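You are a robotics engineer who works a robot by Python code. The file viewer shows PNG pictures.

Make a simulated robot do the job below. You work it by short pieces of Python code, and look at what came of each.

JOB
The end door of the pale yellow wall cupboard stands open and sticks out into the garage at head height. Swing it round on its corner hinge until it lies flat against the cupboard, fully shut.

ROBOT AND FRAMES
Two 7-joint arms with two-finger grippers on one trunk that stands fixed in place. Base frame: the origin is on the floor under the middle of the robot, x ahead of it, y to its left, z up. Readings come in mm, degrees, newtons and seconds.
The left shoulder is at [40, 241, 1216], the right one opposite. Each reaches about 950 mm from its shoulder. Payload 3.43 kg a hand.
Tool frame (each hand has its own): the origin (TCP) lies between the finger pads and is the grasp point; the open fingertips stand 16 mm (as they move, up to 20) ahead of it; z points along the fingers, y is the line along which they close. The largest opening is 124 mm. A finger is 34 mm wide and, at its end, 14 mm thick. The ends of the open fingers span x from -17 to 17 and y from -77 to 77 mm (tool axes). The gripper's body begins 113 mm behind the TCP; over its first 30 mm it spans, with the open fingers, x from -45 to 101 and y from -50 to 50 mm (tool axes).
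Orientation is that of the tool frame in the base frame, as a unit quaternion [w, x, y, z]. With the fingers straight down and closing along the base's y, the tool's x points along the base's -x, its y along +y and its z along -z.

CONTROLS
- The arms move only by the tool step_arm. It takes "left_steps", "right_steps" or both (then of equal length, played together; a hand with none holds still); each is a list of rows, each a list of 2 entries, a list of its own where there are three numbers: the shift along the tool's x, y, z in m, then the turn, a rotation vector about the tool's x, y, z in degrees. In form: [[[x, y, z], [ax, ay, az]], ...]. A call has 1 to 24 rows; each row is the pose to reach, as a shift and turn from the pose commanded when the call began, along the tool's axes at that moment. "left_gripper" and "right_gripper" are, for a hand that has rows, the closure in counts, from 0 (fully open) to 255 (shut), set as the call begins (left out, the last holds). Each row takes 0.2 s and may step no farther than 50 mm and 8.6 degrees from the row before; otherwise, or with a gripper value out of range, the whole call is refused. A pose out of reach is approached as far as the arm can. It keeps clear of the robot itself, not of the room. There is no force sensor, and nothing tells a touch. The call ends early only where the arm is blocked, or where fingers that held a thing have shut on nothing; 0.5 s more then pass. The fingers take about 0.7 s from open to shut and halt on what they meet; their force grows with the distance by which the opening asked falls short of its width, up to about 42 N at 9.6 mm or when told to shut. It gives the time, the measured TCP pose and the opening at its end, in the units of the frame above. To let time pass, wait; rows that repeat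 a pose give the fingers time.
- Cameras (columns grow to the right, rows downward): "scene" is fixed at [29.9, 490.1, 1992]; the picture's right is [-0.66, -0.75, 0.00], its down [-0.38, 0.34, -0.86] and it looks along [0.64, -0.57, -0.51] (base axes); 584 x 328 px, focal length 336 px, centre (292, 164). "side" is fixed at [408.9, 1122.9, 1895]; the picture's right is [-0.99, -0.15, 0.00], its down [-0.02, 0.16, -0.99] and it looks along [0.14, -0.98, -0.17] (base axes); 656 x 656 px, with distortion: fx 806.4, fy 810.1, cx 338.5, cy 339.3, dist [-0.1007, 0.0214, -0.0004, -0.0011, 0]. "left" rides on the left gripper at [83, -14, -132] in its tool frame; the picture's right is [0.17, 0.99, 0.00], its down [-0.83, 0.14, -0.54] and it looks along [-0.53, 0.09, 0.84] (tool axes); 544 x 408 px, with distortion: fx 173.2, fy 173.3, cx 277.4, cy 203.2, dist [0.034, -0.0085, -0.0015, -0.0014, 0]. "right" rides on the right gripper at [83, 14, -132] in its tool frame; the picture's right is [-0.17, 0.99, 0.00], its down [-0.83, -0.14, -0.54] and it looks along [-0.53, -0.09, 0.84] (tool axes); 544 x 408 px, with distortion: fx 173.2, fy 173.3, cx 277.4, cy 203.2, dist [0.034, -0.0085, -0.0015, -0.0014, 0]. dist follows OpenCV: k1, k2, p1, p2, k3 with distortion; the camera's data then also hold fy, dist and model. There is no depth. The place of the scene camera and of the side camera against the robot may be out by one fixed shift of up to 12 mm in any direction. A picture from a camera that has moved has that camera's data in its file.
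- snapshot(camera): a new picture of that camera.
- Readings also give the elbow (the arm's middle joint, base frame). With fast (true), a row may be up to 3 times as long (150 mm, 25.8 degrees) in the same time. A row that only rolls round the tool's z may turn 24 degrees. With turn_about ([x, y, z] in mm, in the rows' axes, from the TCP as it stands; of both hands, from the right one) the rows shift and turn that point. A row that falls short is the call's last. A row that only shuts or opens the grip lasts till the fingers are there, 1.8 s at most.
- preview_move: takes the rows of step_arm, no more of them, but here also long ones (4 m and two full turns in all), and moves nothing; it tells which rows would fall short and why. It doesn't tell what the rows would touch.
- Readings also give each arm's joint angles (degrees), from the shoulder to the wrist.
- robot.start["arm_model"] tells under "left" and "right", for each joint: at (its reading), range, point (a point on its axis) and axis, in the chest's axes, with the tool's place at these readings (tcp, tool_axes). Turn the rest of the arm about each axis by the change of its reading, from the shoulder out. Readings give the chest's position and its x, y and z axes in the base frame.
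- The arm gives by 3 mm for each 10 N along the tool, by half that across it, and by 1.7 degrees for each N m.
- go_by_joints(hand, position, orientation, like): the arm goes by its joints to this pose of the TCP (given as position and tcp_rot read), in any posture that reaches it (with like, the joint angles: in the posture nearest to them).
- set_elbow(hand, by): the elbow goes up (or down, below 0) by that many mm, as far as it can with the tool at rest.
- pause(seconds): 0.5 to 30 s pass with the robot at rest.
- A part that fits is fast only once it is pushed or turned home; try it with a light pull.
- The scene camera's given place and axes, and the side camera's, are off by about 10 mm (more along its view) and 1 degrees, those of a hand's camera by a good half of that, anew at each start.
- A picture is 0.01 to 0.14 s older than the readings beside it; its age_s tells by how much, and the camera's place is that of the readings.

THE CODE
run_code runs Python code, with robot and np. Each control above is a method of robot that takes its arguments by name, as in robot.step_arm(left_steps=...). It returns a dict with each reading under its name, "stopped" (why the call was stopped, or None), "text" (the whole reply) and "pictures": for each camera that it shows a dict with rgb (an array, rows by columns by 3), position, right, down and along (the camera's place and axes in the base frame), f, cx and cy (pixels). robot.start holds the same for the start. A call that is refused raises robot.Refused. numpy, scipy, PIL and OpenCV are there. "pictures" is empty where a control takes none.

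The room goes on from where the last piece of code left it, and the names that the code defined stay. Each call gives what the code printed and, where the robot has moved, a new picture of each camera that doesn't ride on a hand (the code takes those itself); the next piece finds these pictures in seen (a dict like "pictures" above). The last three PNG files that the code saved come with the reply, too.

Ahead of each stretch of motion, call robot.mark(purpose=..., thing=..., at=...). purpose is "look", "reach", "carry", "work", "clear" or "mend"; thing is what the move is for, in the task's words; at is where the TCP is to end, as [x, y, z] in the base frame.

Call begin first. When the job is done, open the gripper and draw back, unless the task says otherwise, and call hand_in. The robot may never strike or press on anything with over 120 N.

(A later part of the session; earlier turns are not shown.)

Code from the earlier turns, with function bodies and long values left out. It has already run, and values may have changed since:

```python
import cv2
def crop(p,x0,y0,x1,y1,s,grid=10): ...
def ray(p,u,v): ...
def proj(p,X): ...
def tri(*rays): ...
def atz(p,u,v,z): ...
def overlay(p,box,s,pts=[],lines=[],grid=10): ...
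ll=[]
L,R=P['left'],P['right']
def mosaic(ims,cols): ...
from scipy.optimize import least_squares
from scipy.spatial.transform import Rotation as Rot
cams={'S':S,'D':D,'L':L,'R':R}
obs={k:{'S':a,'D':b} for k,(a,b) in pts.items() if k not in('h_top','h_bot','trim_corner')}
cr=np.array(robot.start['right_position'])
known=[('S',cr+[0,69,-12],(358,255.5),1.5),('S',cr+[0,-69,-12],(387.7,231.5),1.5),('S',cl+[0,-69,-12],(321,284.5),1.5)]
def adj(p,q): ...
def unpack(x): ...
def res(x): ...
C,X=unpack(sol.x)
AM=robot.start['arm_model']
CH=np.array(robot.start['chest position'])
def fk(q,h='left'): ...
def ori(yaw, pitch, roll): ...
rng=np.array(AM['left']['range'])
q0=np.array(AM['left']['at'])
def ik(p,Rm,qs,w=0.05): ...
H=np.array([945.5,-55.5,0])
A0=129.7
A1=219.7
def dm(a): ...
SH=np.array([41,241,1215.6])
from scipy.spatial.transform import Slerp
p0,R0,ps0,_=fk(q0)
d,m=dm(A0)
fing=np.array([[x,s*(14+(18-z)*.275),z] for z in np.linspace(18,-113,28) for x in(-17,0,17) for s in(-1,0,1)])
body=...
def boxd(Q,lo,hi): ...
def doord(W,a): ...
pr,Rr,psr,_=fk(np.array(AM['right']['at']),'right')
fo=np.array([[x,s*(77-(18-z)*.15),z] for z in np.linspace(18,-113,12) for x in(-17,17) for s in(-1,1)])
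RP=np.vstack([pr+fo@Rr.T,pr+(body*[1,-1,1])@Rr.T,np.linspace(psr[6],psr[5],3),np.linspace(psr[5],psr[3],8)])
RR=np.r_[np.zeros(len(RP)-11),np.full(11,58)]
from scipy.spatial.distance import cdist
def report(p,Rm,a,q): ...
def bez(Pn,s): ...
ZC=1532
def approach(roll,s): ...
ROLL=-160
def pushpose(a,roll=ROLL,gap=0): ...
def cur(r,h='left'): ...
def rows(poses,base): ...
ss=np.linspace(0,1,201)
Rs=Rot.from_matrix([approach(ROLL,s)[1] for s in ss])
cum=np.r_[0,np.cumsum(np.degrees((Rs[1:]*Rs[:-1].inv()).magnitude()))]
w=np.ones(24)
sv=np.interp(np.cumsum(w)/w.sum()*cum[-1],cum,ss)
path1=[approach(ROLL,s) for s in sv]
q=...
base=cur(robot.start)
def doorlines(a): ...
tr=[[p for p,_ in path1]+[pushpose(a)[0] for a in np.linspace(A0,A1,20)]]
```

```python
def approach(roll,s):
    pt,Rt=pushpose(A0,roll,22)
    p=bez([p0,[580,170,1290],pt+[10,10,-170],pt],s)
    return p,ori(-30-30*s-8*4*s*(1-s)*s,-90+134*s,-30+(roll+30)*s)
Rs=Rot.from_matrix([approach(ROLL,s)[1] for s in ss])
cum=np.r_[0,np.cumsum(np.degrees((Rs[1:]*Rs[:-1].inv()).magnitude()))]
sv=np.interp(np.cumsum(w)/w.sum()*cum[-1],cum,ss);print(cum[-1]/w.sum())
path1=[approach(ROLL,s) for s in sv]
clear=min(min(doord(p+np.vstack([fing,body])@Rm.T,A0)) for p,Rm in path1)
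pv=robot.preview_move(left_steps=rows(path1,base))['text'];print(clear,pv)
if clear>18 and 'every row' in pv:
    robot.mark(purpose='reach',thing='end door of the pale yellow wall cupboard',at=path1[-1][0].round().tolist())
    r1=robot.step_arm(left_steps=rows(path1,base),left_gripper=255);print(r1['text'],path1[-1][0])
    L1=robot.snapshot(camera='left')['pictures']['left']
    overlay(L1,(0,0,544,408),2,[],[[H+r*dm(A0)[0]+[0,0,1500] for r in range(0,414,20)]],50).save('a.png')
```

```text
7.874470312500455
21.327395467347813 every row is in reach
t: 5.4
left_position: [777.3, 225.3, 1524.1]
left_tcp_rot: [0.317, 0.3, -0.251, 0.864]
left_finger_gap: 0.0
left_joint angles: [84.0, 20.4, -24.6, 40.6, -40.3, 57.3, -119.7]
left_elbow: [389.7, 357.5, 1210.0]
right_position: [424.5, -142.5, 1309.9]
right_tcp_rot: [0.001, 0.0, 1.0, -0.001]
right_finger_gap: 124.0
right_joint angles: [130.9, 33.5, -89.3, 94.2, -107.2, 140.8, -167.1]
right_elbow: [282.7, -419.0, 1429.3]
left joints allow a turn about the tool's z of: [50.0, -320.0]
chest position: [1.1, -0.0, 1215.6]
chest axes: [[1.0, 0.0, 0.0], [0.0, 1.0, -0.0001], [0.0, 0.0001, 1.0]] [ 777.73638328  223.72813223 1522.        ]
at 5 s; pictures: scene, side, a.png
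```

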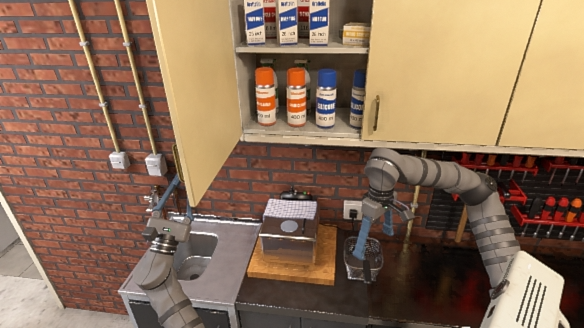

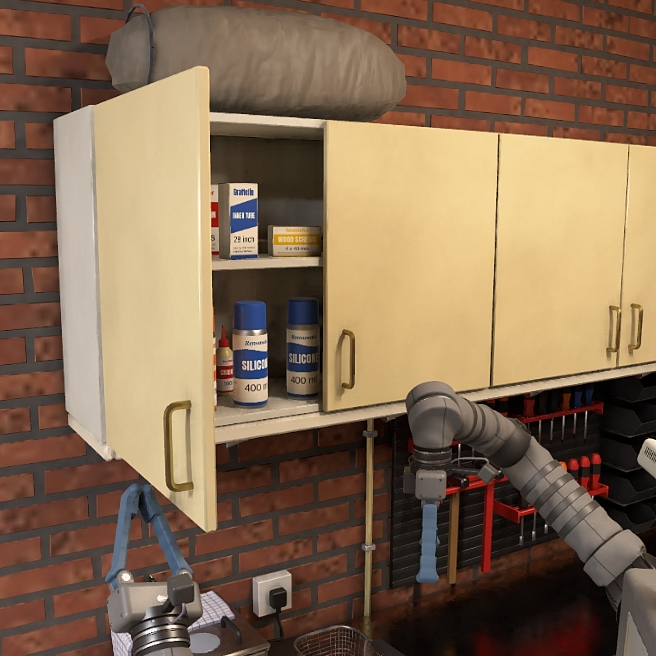

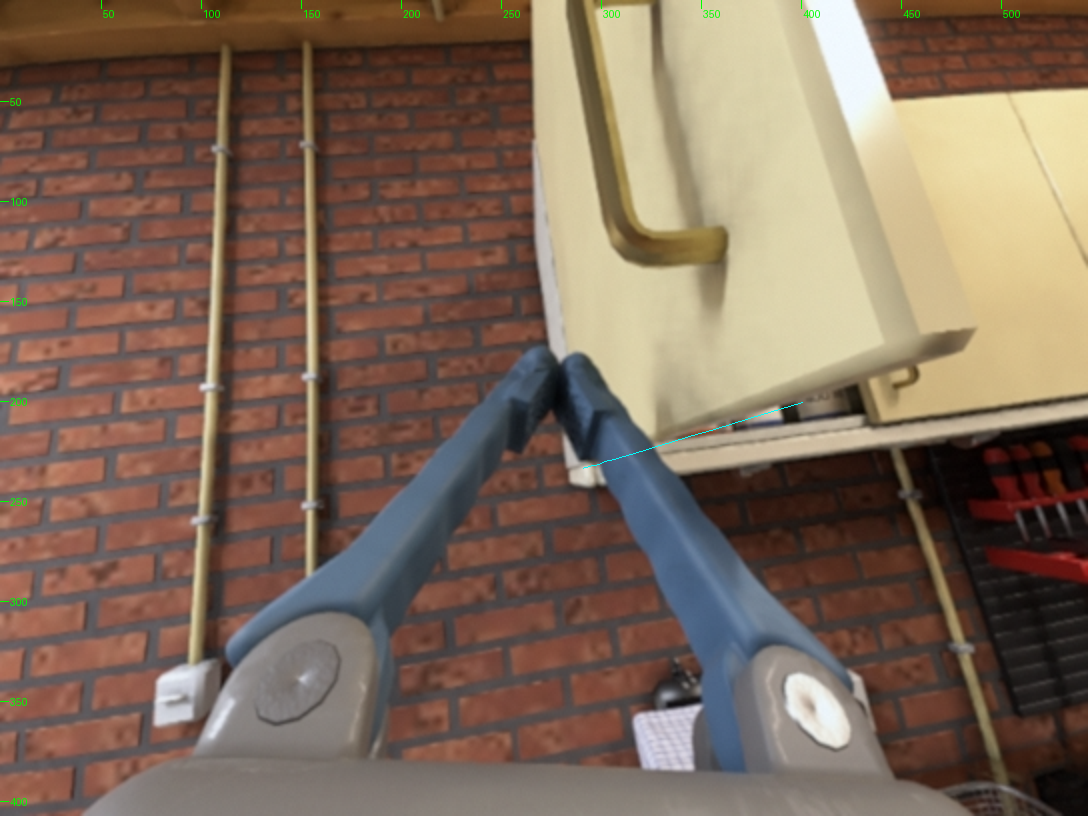

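```python
D1,S1=seen['side'],seen['scene']
p1,R1=cur(r1)
def wi(c,pic):
    n=dict(c);n['rgb']=pic['rgb'];return n
tips=[p1,p1+18*R1[:,2]]
mosaic([overlay(wi(C['D'],D1),(95,465,225,605),5,tips),overlay(wi(C['D'],D1),(380,465,510,605),5,[],ll[2:]),overlay(wi(C['S'],S1),(135,160,215,245),8,tips)],3).save('a.png')
crop(L1,260,0,544,260,5).save('b.png')
mosaic([crop(L1,30,110,270,400,3),crop(S1,70,20,180,185,5)],2).save('c.png')
print(proj(L1,tips))
```

```text
[[276.63815816 200.31021602]
 [276.7380049  190.63855843]]
at 5 s; pictures: a.png, b.png, c.png
```

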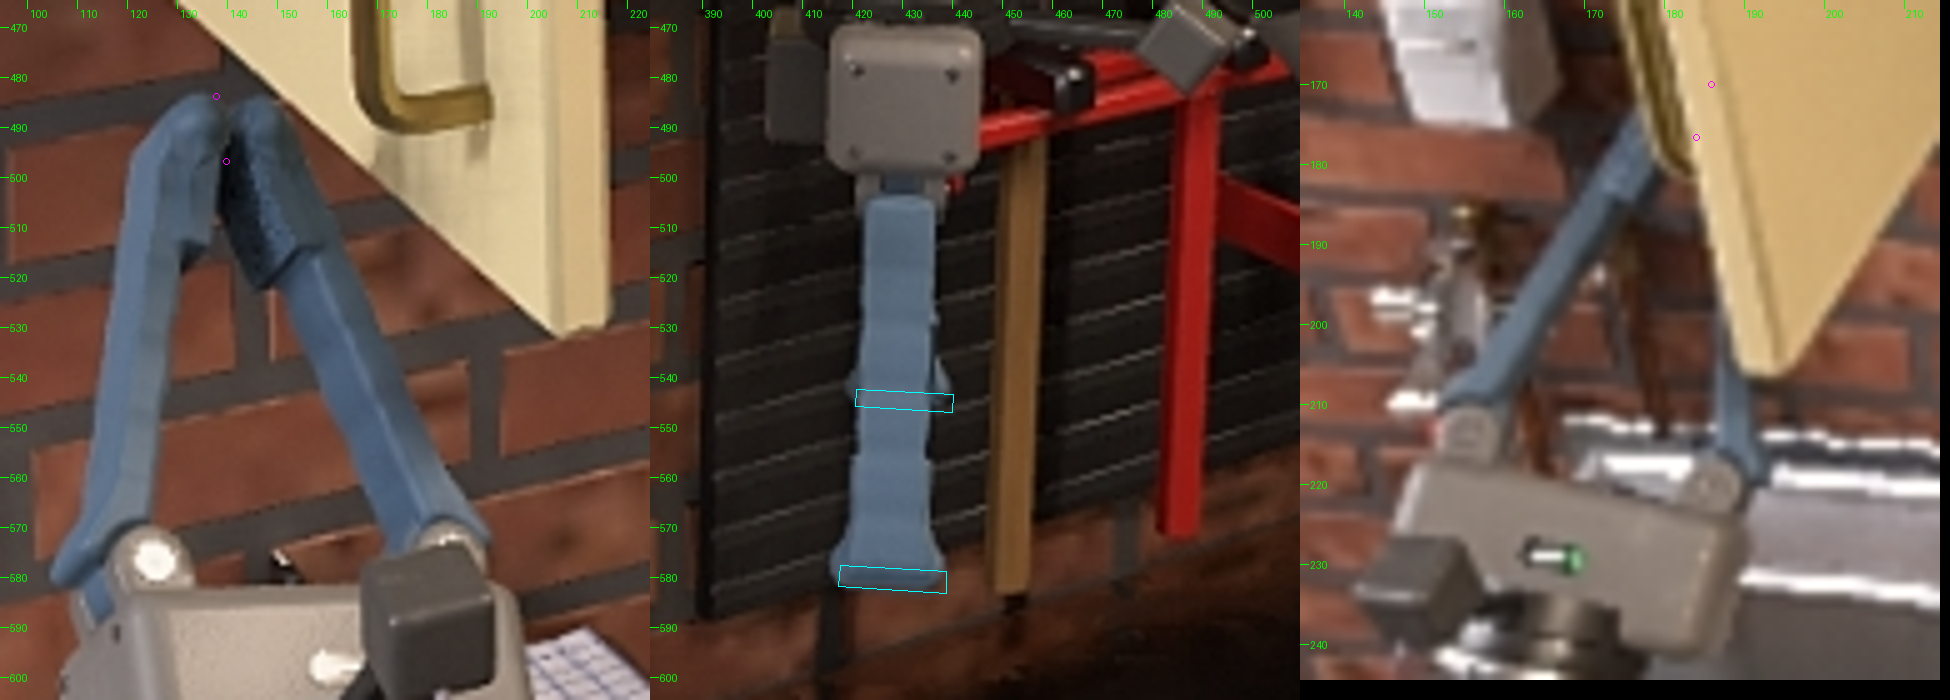

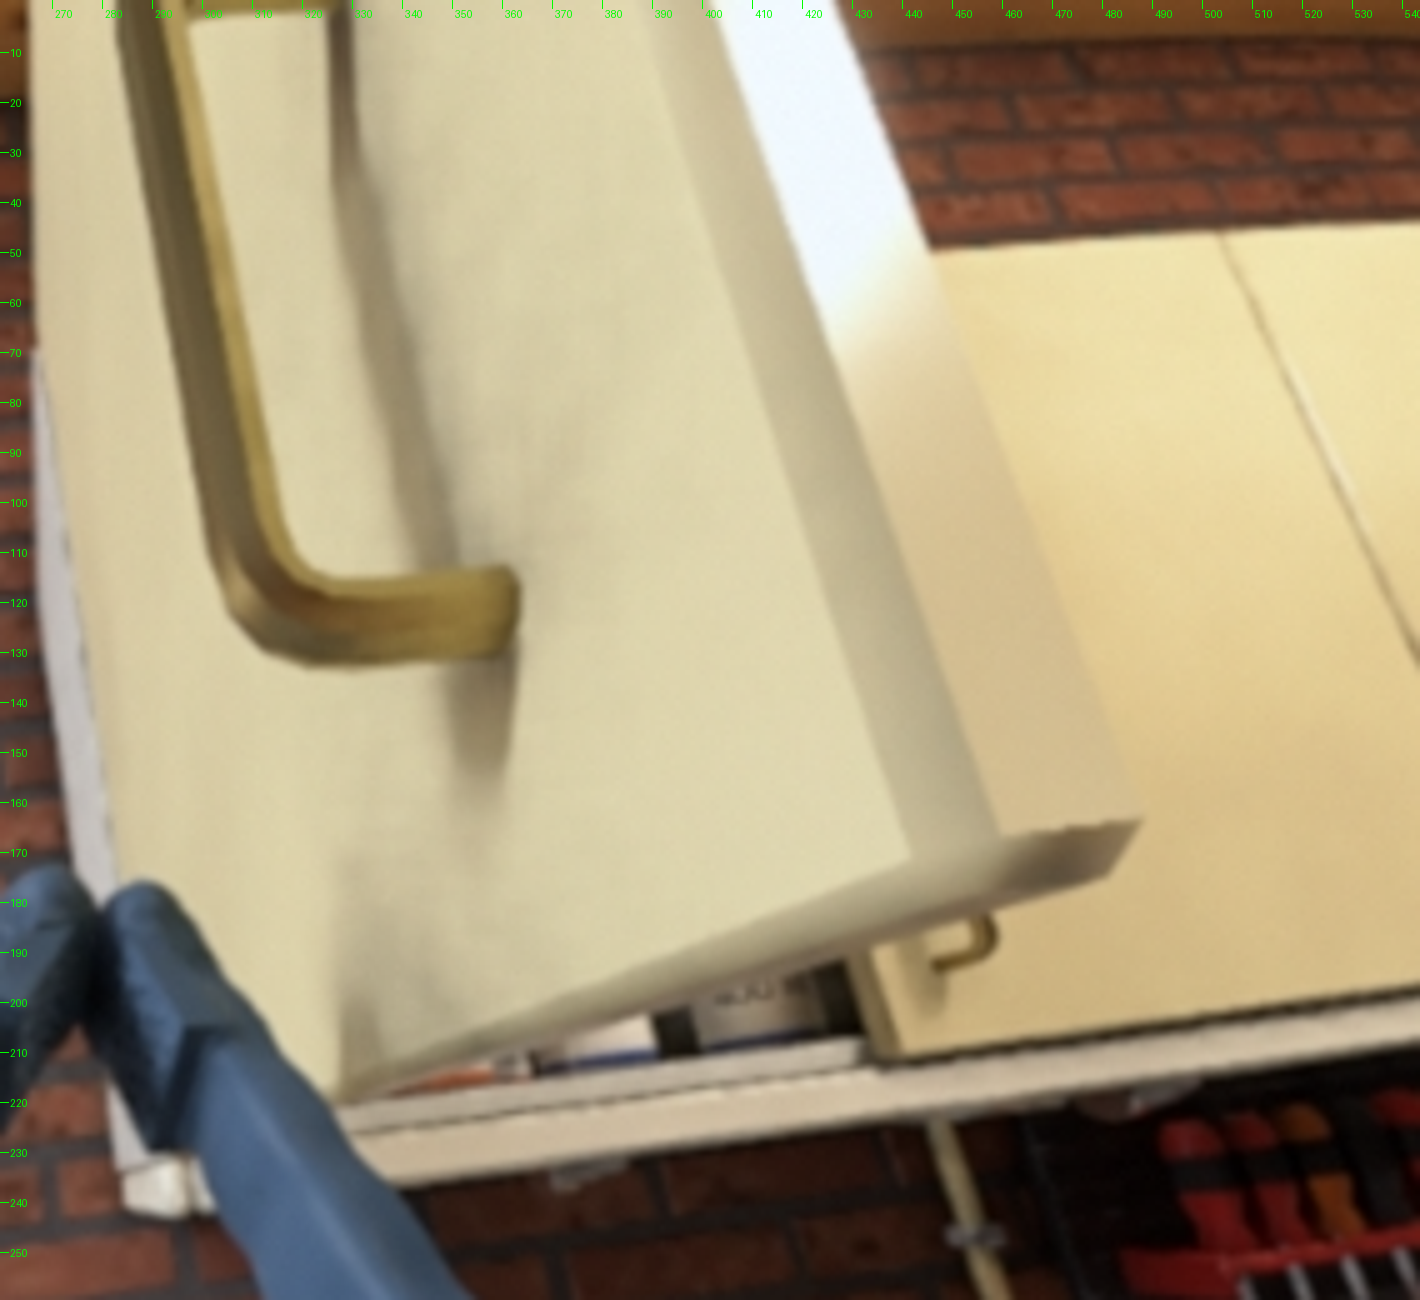

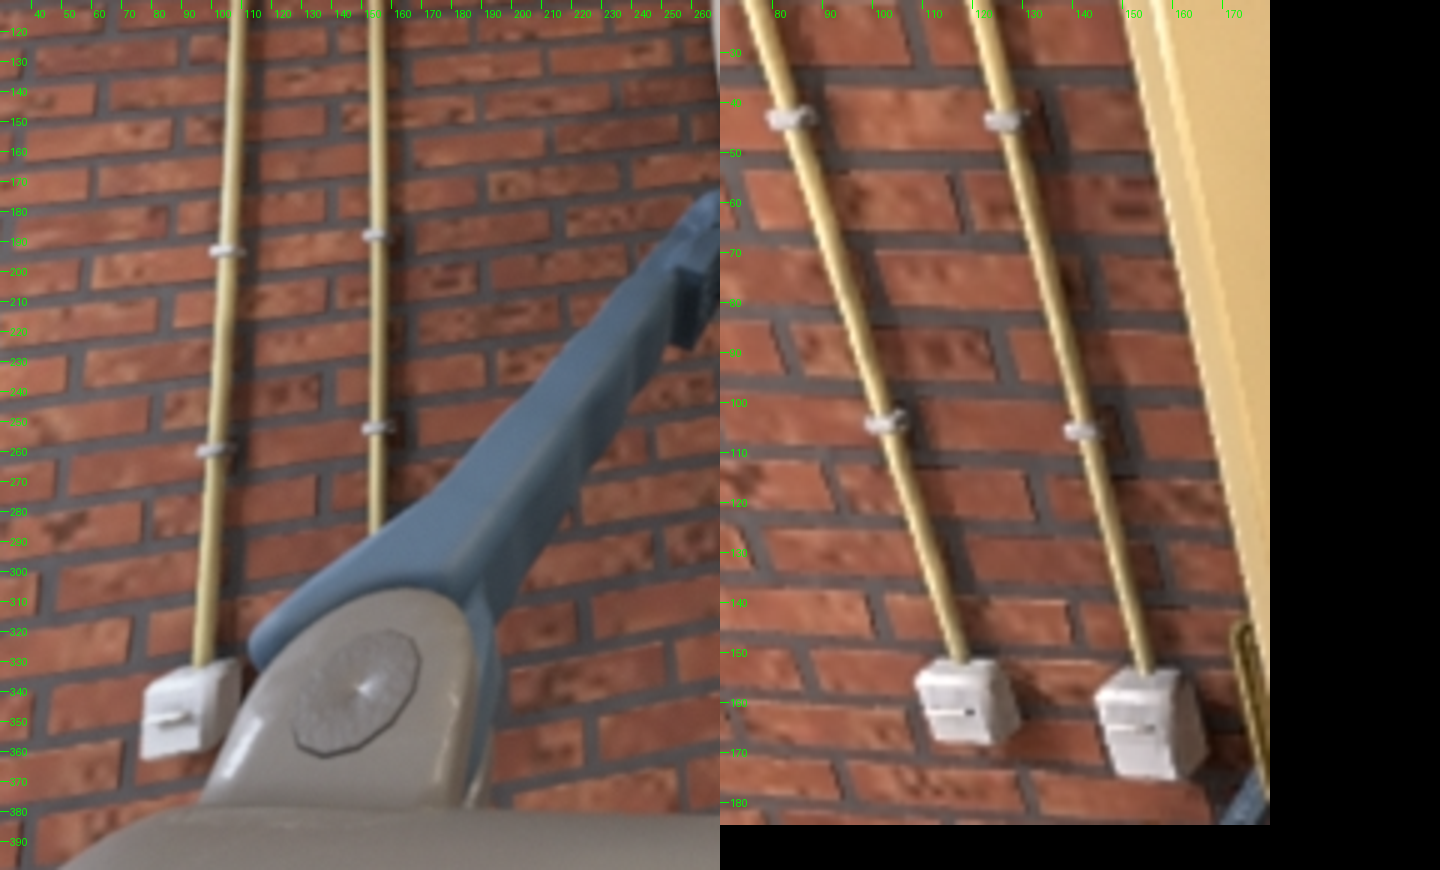

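```python
obs['free_out_bot']['M']=(453,169)
obs['free_in_bot']['M']=(492,167)
obs['d2_left_bot']['M']=(440,210.5)
obs['h2_bot']['M']=(446.5,192.5)
obs['hfoot']={'D':(191.5,485),'M':(359,121.5)}
obs['d2_right_top']={'D':(498.5,133.5),'M':(503.3,45.5)}
obs['clip2']={'D':(369.8,433),'M':(454.3,246.7)}
obs['clip']['M']=(480.5,324)
obs['c1']={'S':(83.5,43.2),'M':(104.5,193)}
obs['c2']={'S':(126,43.7),'M':(154.7,188)}
obs['c3']={'S':(102.5,104),'M':(100.7,259.7)}
obs['c4']={'S':(142,105.7),'M':(155,252)}
known+= [('D',p1,(140.3,497),1.5),('D',cr+[0,69,-16],(426.3,580),1.)]
names=list(obs);allc=dict(cams,M=L1)
X0=np.array([tri(*[ray(allc[c],*uv) for c,uv in obs[k].items()])[0] for k in names])
def handadj(pic,x):
    Q=np.array([pic[a] for a in('right','down','along')]).T@np.array([L[a] for a in('right','down','along')])
    return adj(pic,np.r_[Q@x[12:15],Q@x[15:18]])
def unpack(x):
    C={c:adj(cams[c],x[6*i:6*i+6]) for i,c in enumerate(cams)}
    C['M']=handadj(L1,x)
    return C,dict(zip(names,x[24:].reshape(-1,3)))
sol=least_squares(res,np.r_[np.zeros(24),X0.ravel()],loss='soft_l1',x_scale='jac',max_nfev=60)
C,X=unpack(sol.x);print(sol.x[:24].reshape(4,6).round(2),sol.cost,np.abs(sol.fun).max())
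for k in X:print(k,X[k].round(1))
zb=X['d2_left_bot'][2]
print('hinge in',atz(C['S'],241.8,133,zb),'out',atz(C['D'],106,443,zb),'d3',atz(C['D'],616.5,366,zb))
d,m=dm(A1);print('plane offs',[(k,round((X[k]-H)@m,1),round((X[k]-H)@d,1)) for k in('d2_left_bot','d2_right_bot','d2_right_top','h2_bot')])
d,m=dm(A0);print([(k,round((X[k]-H)@m,1),round((X[k]-H)@d,1)) for k in('free_out_bot','hfoot')])
print(proj(C['M'],tips))
```

```text
[[  5.43  14.14 -11.8    0.61  -1.22  -0.54]
 [  4.46   5.22 -14.53  -0.16   0.31  -0.98]
 [  9.63  -0.07  -5.16   0.64  -0.13  -0.14]
 [ -3.81  -1.21   2.91  -0.17  -0.14  -0.39]] 13.75259175443422 2.408018530435183
free_out_bot [ 681.8  261.7 1501.5]
free_in_bot [ 671.1  251.5 1500.9]
d2_left_bot [ 622.2 -316.7 1501.5]
d2_right_bot [ 306.1 -575.4 1501.3]
h2_top [ 591.6 -334.9 1648.6]
h2_bot [ 594.1 -338.6 1547.7]
bluecan_top [ 759.9 -295.2 1702.5]
green [ 933.1 -359.2 1116.3]
red [ 920.1 -369.2 1116.5]
clip [ 573.  -679.1 1075.8]
sock_bl [ 793.2 -470.   989.1]
sock_br [ 731.5 -527.3  986.8]
lidwin [ 834.3 -176.1 1090.8]
board_fr [ 618.4 -214.7  900.8]
sink_fl [1194.2  424.8  886.2]
spout [1289.5  104.1  925.4]
cloth [ 867.4 -367.8 1097.9]
hfoot [ 706.5  233.5 1547.6]
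d2_right_top [ 306.6 -569.1 2025.9]
clip2 [ 572.9 -684.4 1357. ]
c1 [1611.6  188.4 1752.7]
c2 [1471.6   72.7 1751.8]
c3 [1615.8  187.5 1502.1]
c4 [1468.    72.8 1502. ]
hinge in [ 939.43062652  -68.07035958 1501.48619051] out [ 944.50207653  -58.5760416  1501.48619051] d3 [ -14.6967456  -845.07411014 1501.48619051]
plane offs [('d2_left_bot', np.float64(5.6), np.float64(415.6)), ('d2_right_bot', np.float64(8.4), np.float64(824.1)), ('d2_right_top', np.float64(13.0), np.float64(819.6)), ('h2_bot', np.float64(6.7), np.float64(451.2))]
[('free_out_bot', np.float64(-0.2), np.float64(412.5)), ('hfoot', np.float64(0.7), np.float64(375.1))]
[[277.16765871 193.18753927]
 [277.01615477 183.53514543]]
at 5 s; pictures: none, as the robot has not moved
```

```python
w=np.ones(24);w[:3]=[.5,.6,.8];w[-3:]=[.8,.6,.35]
aS,aE=A0-3.9,A1-3.5
av=aS+(aE-aS)*np.cumsum(w)/w.sum()
path2=[pushpose(a) if a>=A0 else pushpose(A0,gap=22*(A0-a)/3.9) for a in av]
rw=rows(path2,path1[-1])
pv=robot.preview_move(left_steps=rw)['text'];print(pv,np.linalg.norm(np.diff([path1[-1][0]]+[p for p,_ in path2],axis=0),axis=1).round())
if 'every row' in pv:
    robot.mark(purpose='work',thing='end door of the pale yellow wall cupboard',at=path2[-1][0].round().tolist())
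    r2=robot.step_arm(left_steps=rw);print(r2['text'],r2['stopped'],path2[-1][0])
    L2=robot.snapshot(camera='left')['pictures']['left']
    crop(L2,0,0,544,408,3,20).save('a.png')
```

```text
every row is in reach [12. 15. 22. 27. 22. 21. 21. 22. 22. 22. 22. 23. 23. 23. 23. 23. 23. 23.
 22. 21. 21. 17. 13.  8.]
t: 10.8
left_position: [690.1, -209.6, 1544.5]
left_tcp_rot: [0.45, 0.468, -0.318, 0.69]
left_finger_gap: 0.0
left_joint angles: [101.0, -0.2, -61.4, 51.3, -40.4, 18.8, -63.0]
left_elbow: [397.5, 215.7, 1301.4]
right_position: [424.4, -142.5, 1309.9]
right_tcp_rot: [0.001, 0.0, 1.0, -0.001]
right_finger_gap: 124.0
right_joint angles: [130.9, 33.5, -89.3, 94.2, -107.2, 140.8, -167.1]
right_elbow: [282.7, -419.0, 1429.3]
left joints allow a turn about the tool's z of: [120.0, -300.0]
chest position: [1.0, -0.0, 1215.6]
chest axes: [[1.0, 0.0, 0.0], [0.0, 1.0, -0.0001], [0.0, 0.0001, 1.0]] None [ 691.55609538 -209.79473921 1543.14444444]
at 11 s; pictures: scene, side, a.png
```

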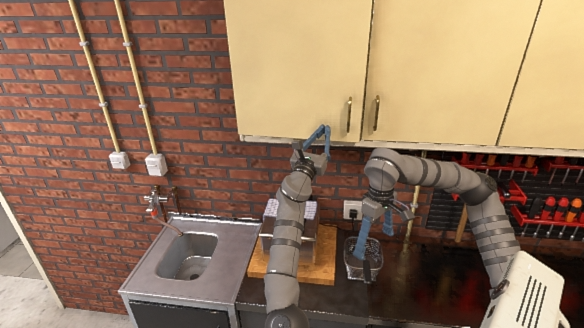

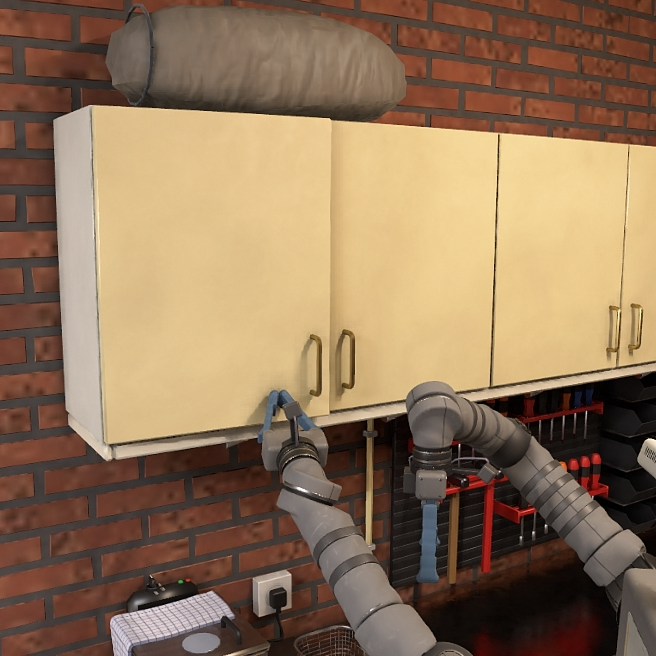

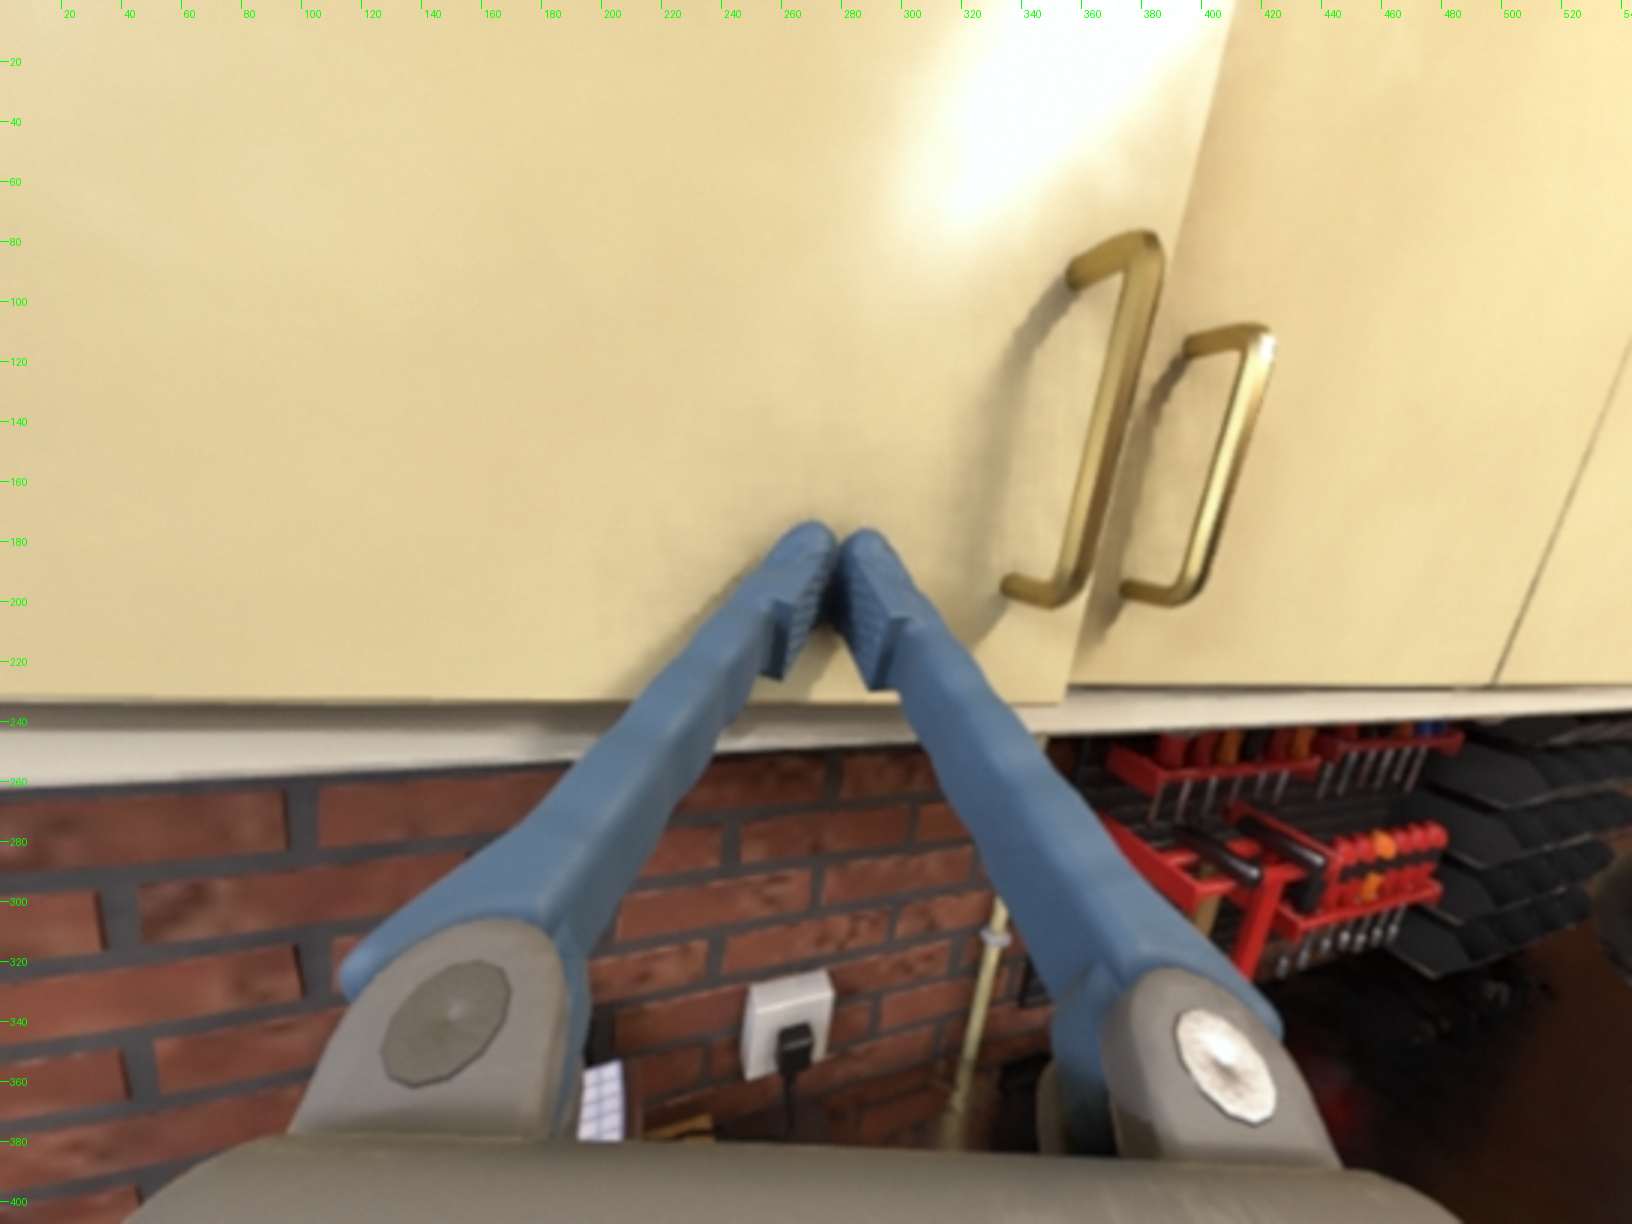

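```python
D2,S2=seen['side'],seen['scene'];M2=handadj(L2,sol.x)
d,m=dm(A1)
def vpair(c,top,bot,h):
    o,a=ray(c,*top);_,b=ray(c,*bot);a=a/np.linalg.norm(a[:2]);b=b/np.linalg.norm(b[:2]);t=h/(a[2]-b[2]);Q=o+t*b
    return np.round([(Q-H)@d,(Q-H)@m,Q[2]],1)
for h in(96,100):
    print(h,vpair(M2,(357.5,91),(335,194.5),h),vpair(M2,(395.5,115.5),(374.5,196),h))
print('side',vpair(C['D'],(331,118.3),(329.5,414.3),525),vpair(C['D'],(326.5,120.5),(326.5,411),525))
for k,(a,b) in {'corner':((352.5,234),(329.5,414.3)),'foot':((335,194.5),(310.5,392)),'foot2':((374.5,196),(343,385))}.items():
    Q,e=tri(ray(M2,*a),ray(C['D'],*b));print(k,np.round([(Q-H)@d,(Q-H)@m,Q[2]],1),e)
mosaic([crop(D2,300,320,370,425,8),crop(D2,300,100,370,150,8),crop(S2,310,85,390,155,7)],3).save('a.png')
```

```text
96 [ 361.9   34.6 1549.2] [ 439.9   16.1 1549. ]
100 [ 367.    28.6 1548.4] [ 448.3    9.3 1548.2]
side [ 405.6   32.8 1503.2] [ 415.4    6.3 1502.2]
corner [ 412.8   21.  1499.2] [0.29764525494209404, 0.29764525494227584]
foot [ 369.2   26.  1547.9] [0.12627577376963525, 0.12627577376963078]
foot2 [ 450.7    7.4 1547.8] [0.12961004998468897, 0.12961004998473333]
at 11 s; pictures: a.png
```

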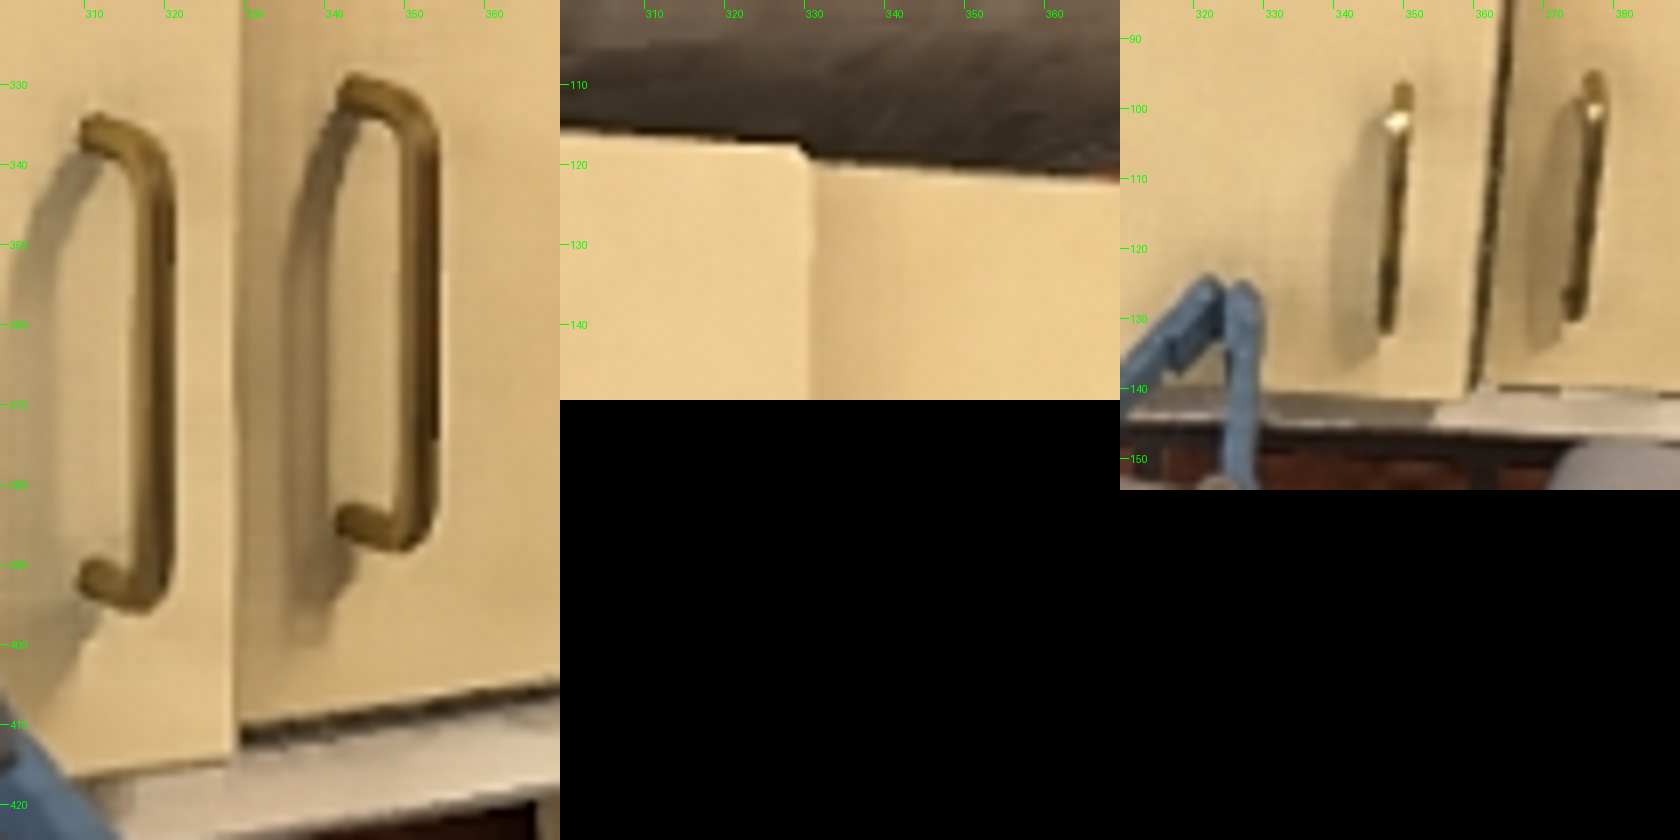

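```python
path3=[pushpose(aE+x) for x in(0.9,2.0,2.9,3.4,3.7)]
robot.mark(purpose='work',thing='end door of the pale yellow wall cupboard',at=path3[-1][0].round().tolist())
r3=robot.step_arm(left_steps=rows(path3,path2[-1]));print(r3['text'],r3['stopped'],path3[-1][0])
print('moved',(cur(r3)[0]-cur(r2)[0])@m,'asked',(path3[-1][0]-path2[-1][0])@m)
L3=robot.snapshot(camera='left')['pictures']['left'];D3=robot.snapshot(camera='side')['pictures']['side'];S3=robot.snapshot(camera='scene')['pictures']['scene']
crop(L3,240,60,520,280,5,20).save('a.png')
mosaic([crop(D3,300,320,370,425,8),crop(D3,300,100,370,150,8),crop(S3,310,85,390,155,7)],3).save('b.png')
```

```text
t: 12.2
left_position: [700.9, -222.8, 1545.4]
left_tcp_rot: [0.441, 0.483, -0.31, 0.69]
left_finger_gap: 0.0
left_joint angles: [102.9, -2.9, -63.1, 46.7, -40.6, 18.0, -61.2]
left_elbow: [392.6, 194.6, 1310.3]
right_position: [424.4, -142.8, 1310.7]
right_tcp_rot: [0.001, 0.0, 1.0, -0.001]
right_finger_gap: 124.0
right_joint angles: [130.9, 33.5, -89.3, 94.2, -107.2, 140.8, -167.1]
right_elbow: [282.7, -419.0, 1429.3]
left joints allow a turn about the tool's z of: [120.0, -300.0]
chest position: [0.7, 0.4, 1215.6]
chest axes: [[1.0, 0.0003, 0.0003], [-0.0003, 1.0, -0.0004], [-0.0003, 0.0004, 1.0]] None [ 702.7879815 -225.1154961 1544.       ]
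moved -17.054766555787452 asked -18.96235091857303
at 12 s; pictures: scene, side, a.png, b.png
```

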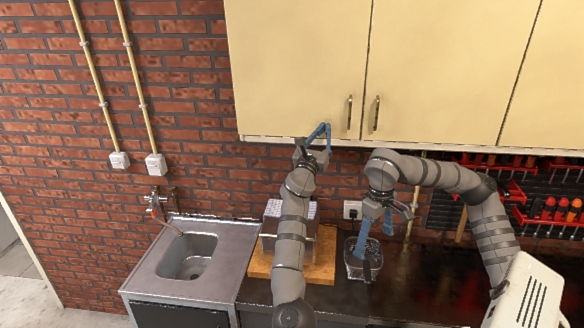

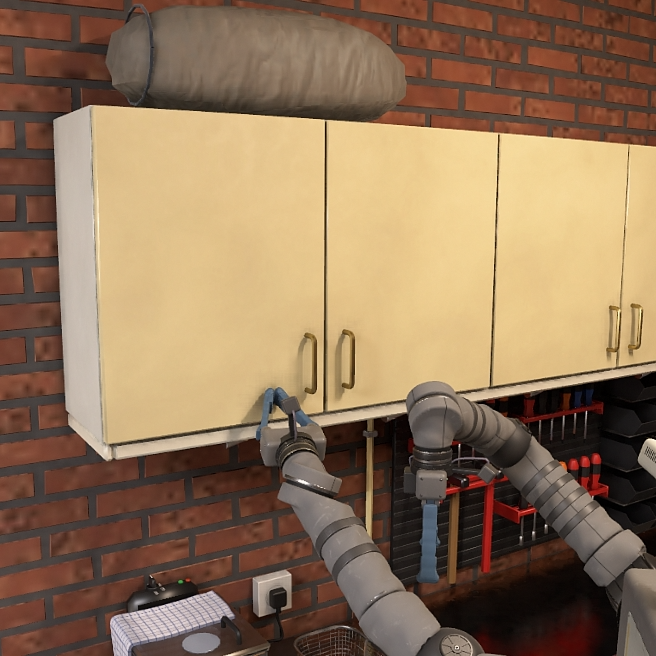

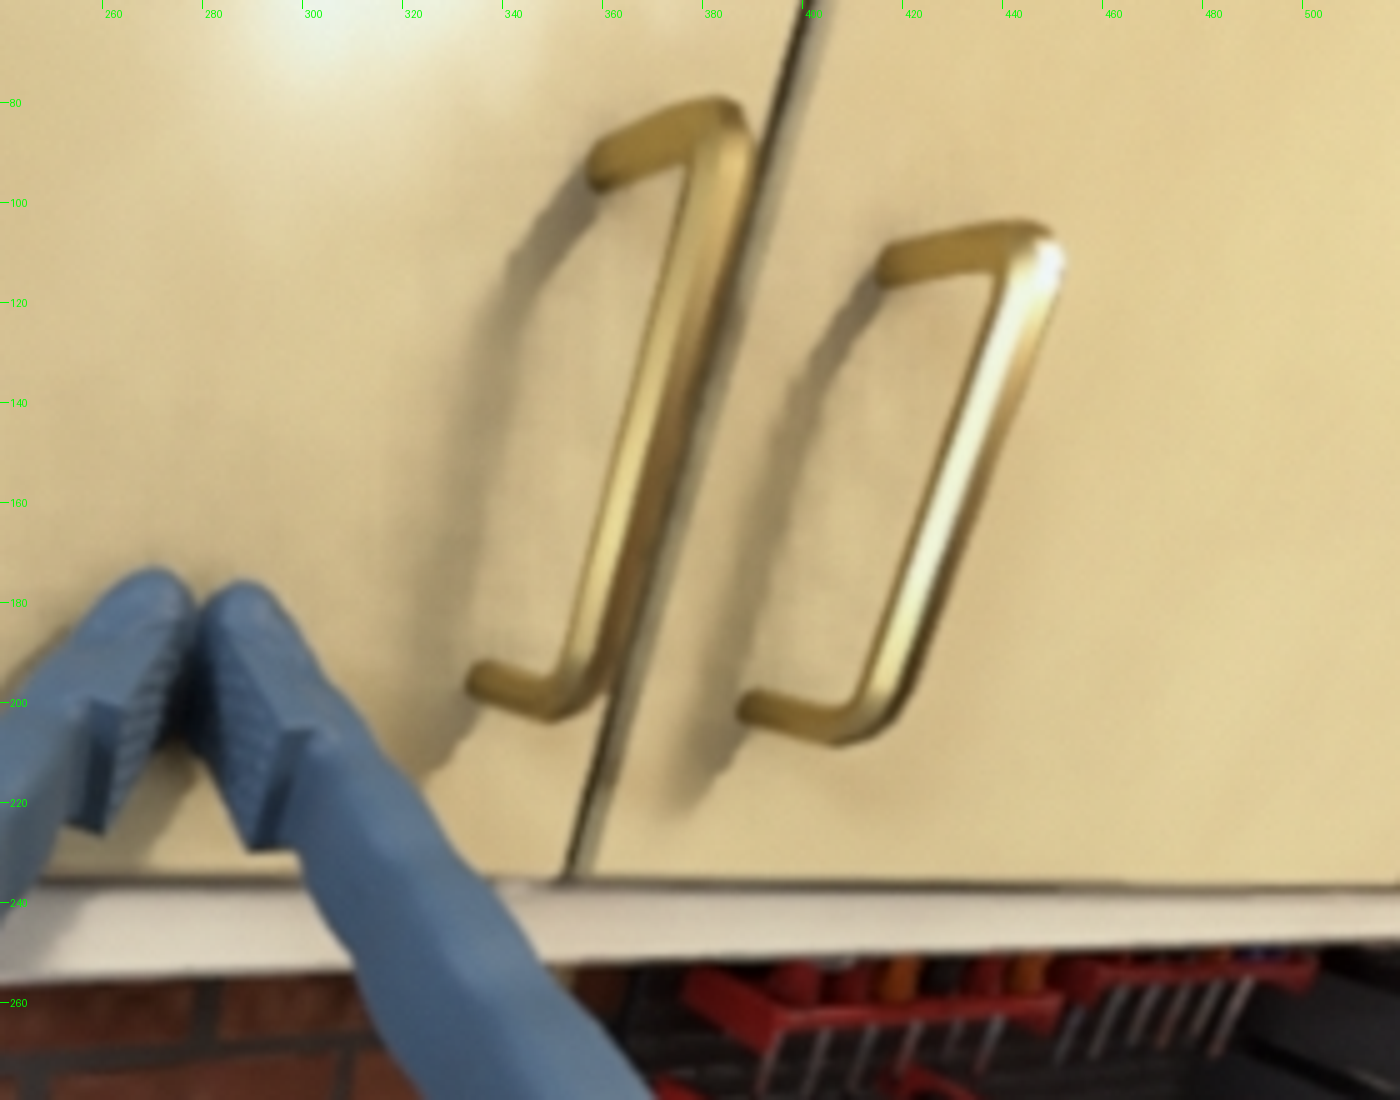

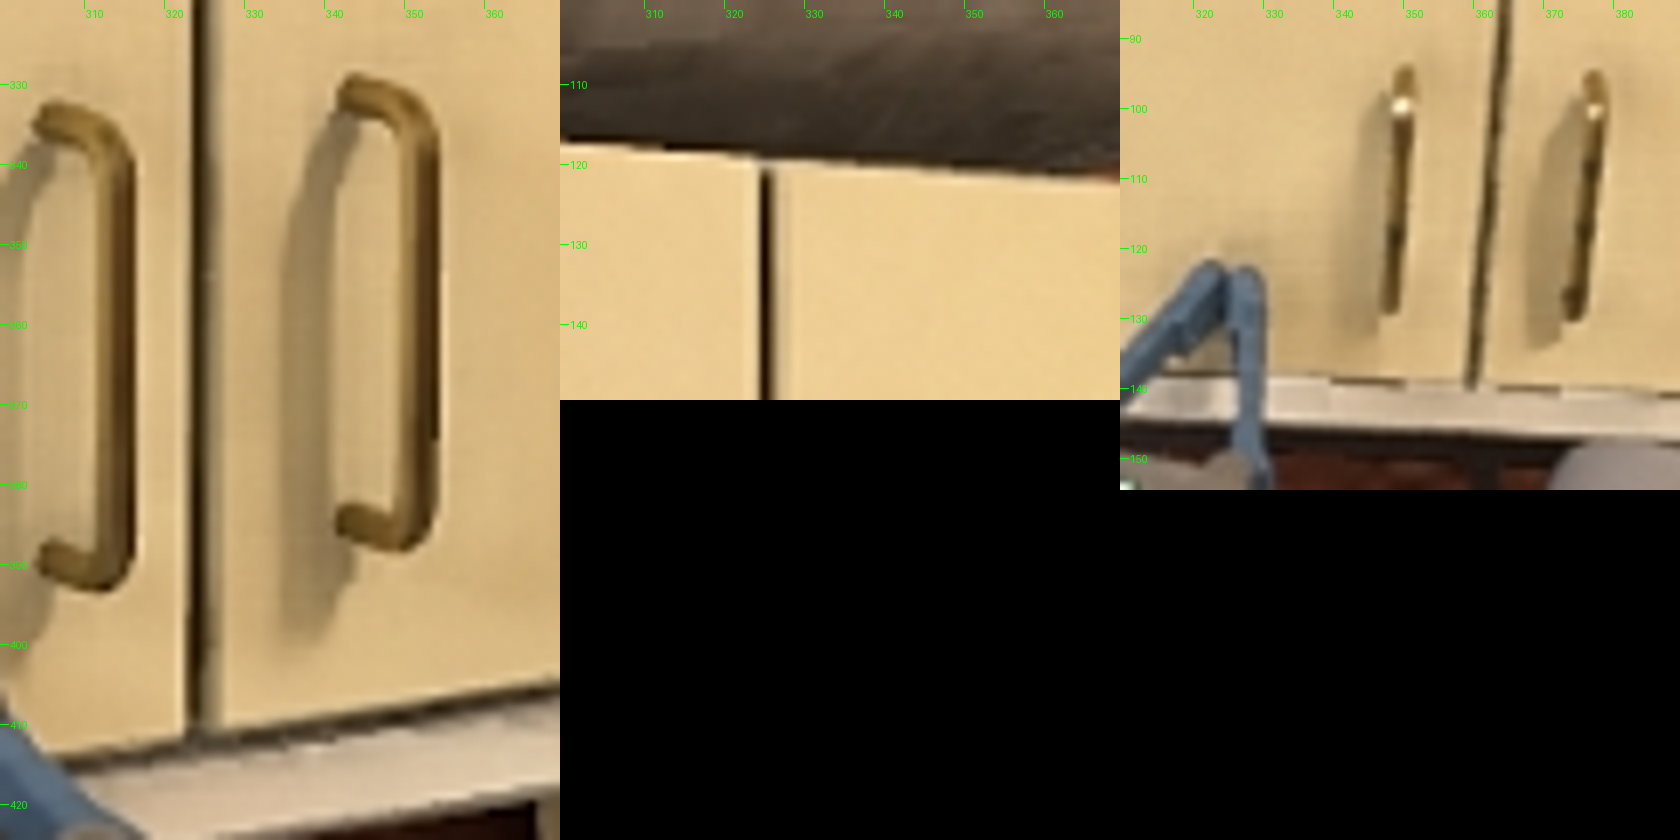

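```python
pe,Re=path3[-1];goal=np.array([640,-55,1510.])
path4=[(pe+(goal-pe)*s,Re) for s in(.15,.37,.6,.8,.94,1)]
q=np.array(r3['left_joint angles'])
for p,Rm in path4:
    q,e=ik(p,Rm,q);print(q.round(),report(p,Rm,A1,q))
rw=rows(path4,path3[-1]);pv=robot.preview_move(left_steps=rw)['text'];print(pv)
if 'every row' in pv:
    robot.mark(purpose='clear',thing='end door of the pale yellow wall cupboard',at=goal.tolist())
    r4=robot.step_arm(left_steps=rw,left_gripper=0);print(r4['text'])
    L4=robot.snapshot(camera='left')['pictures']['left'];D4=robot.snapshot(camera='side')['pictures']['side'];S4=robot.snapshot(camera='scene')['pictures']['scene']
    crop(L4,140,60,460,280,4,20).save('a.png')
    mosaic([crop(D4,300,320,370,425,8),crop(D4,300,100,370,150,8),crop(S4,310,85,390,155,7)],3).save('b.png')
    g=lambda p:p['rgb'][325:400,300:321].astype(np.float32).mean(2)
    print('handle shift px',cv2.phaseCorrelate(g(D3),g(D4)))
```

```text
[102.   3. -66.  56. -39.  14. -56.] fing   25/  62 body  131 arm  166 rightarm   97 reach 648
[102.  11. -70.  66. -38.  10. -52.] fing   62/  82 body  169 arm  205 rightarm  102 reach 620
[102.  19. -71.  75. -36.   8. -50.] fing  102/ 116 body  209 arm  245 rightarm  107 reach 593
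[101.  24. -72.  81. -36.   7. -49.] fing  136/ 149 body  244 arm  279 rightarm  110 reach 571
[101.  28. -71.  85. -35.   7. -48.] fing  160/ 173 body  268 arm  304 rightarm  118 reach 557
[100.  30. -71.  87. -35.   7. -48.] fing  170/ 183 body  279 arm  314 rightarm  123 reach 551
every row is in reach
t: 13.9
left_position: [638.4, -57.2, 1510.5]
left_tcp_rot: [0.441, 0.484, -0.307, 0.69]
left_finger_gap: 124.0
left_joint angles: [100.1, 29.7, -70.6, 86.5, -37.3, 7.4, -46.3]
left_elbow: [367.5, 395.4, 1283.3]
right_position: [425.8, -142.2, 1309.8]
right_tcp_rot: [0.001, 0.0, 1.0, -0.001]
right_finger_gap: 124.0
right_joint angles: [130.9, 33.6, -89.3, 94.2, -107.2, 140.7, -167.1]
right_elbow: [282.7, -419.0, 1429.3]
left joints allow a turn about the tool's z of: [150.0, -320.0]
chest position: [1.1, -0.1, 1215.6]
chest axes: [[1.0, 0.0, 0.0], [0.0, 1.0, 0.0], [0.0, 0.0, 1.0]]
handle shift px ((0.011024201576244508, 0.53638645810409), 0.9851903406778971)
at 14 s; pictures: scene, side, a.png, b.png
```

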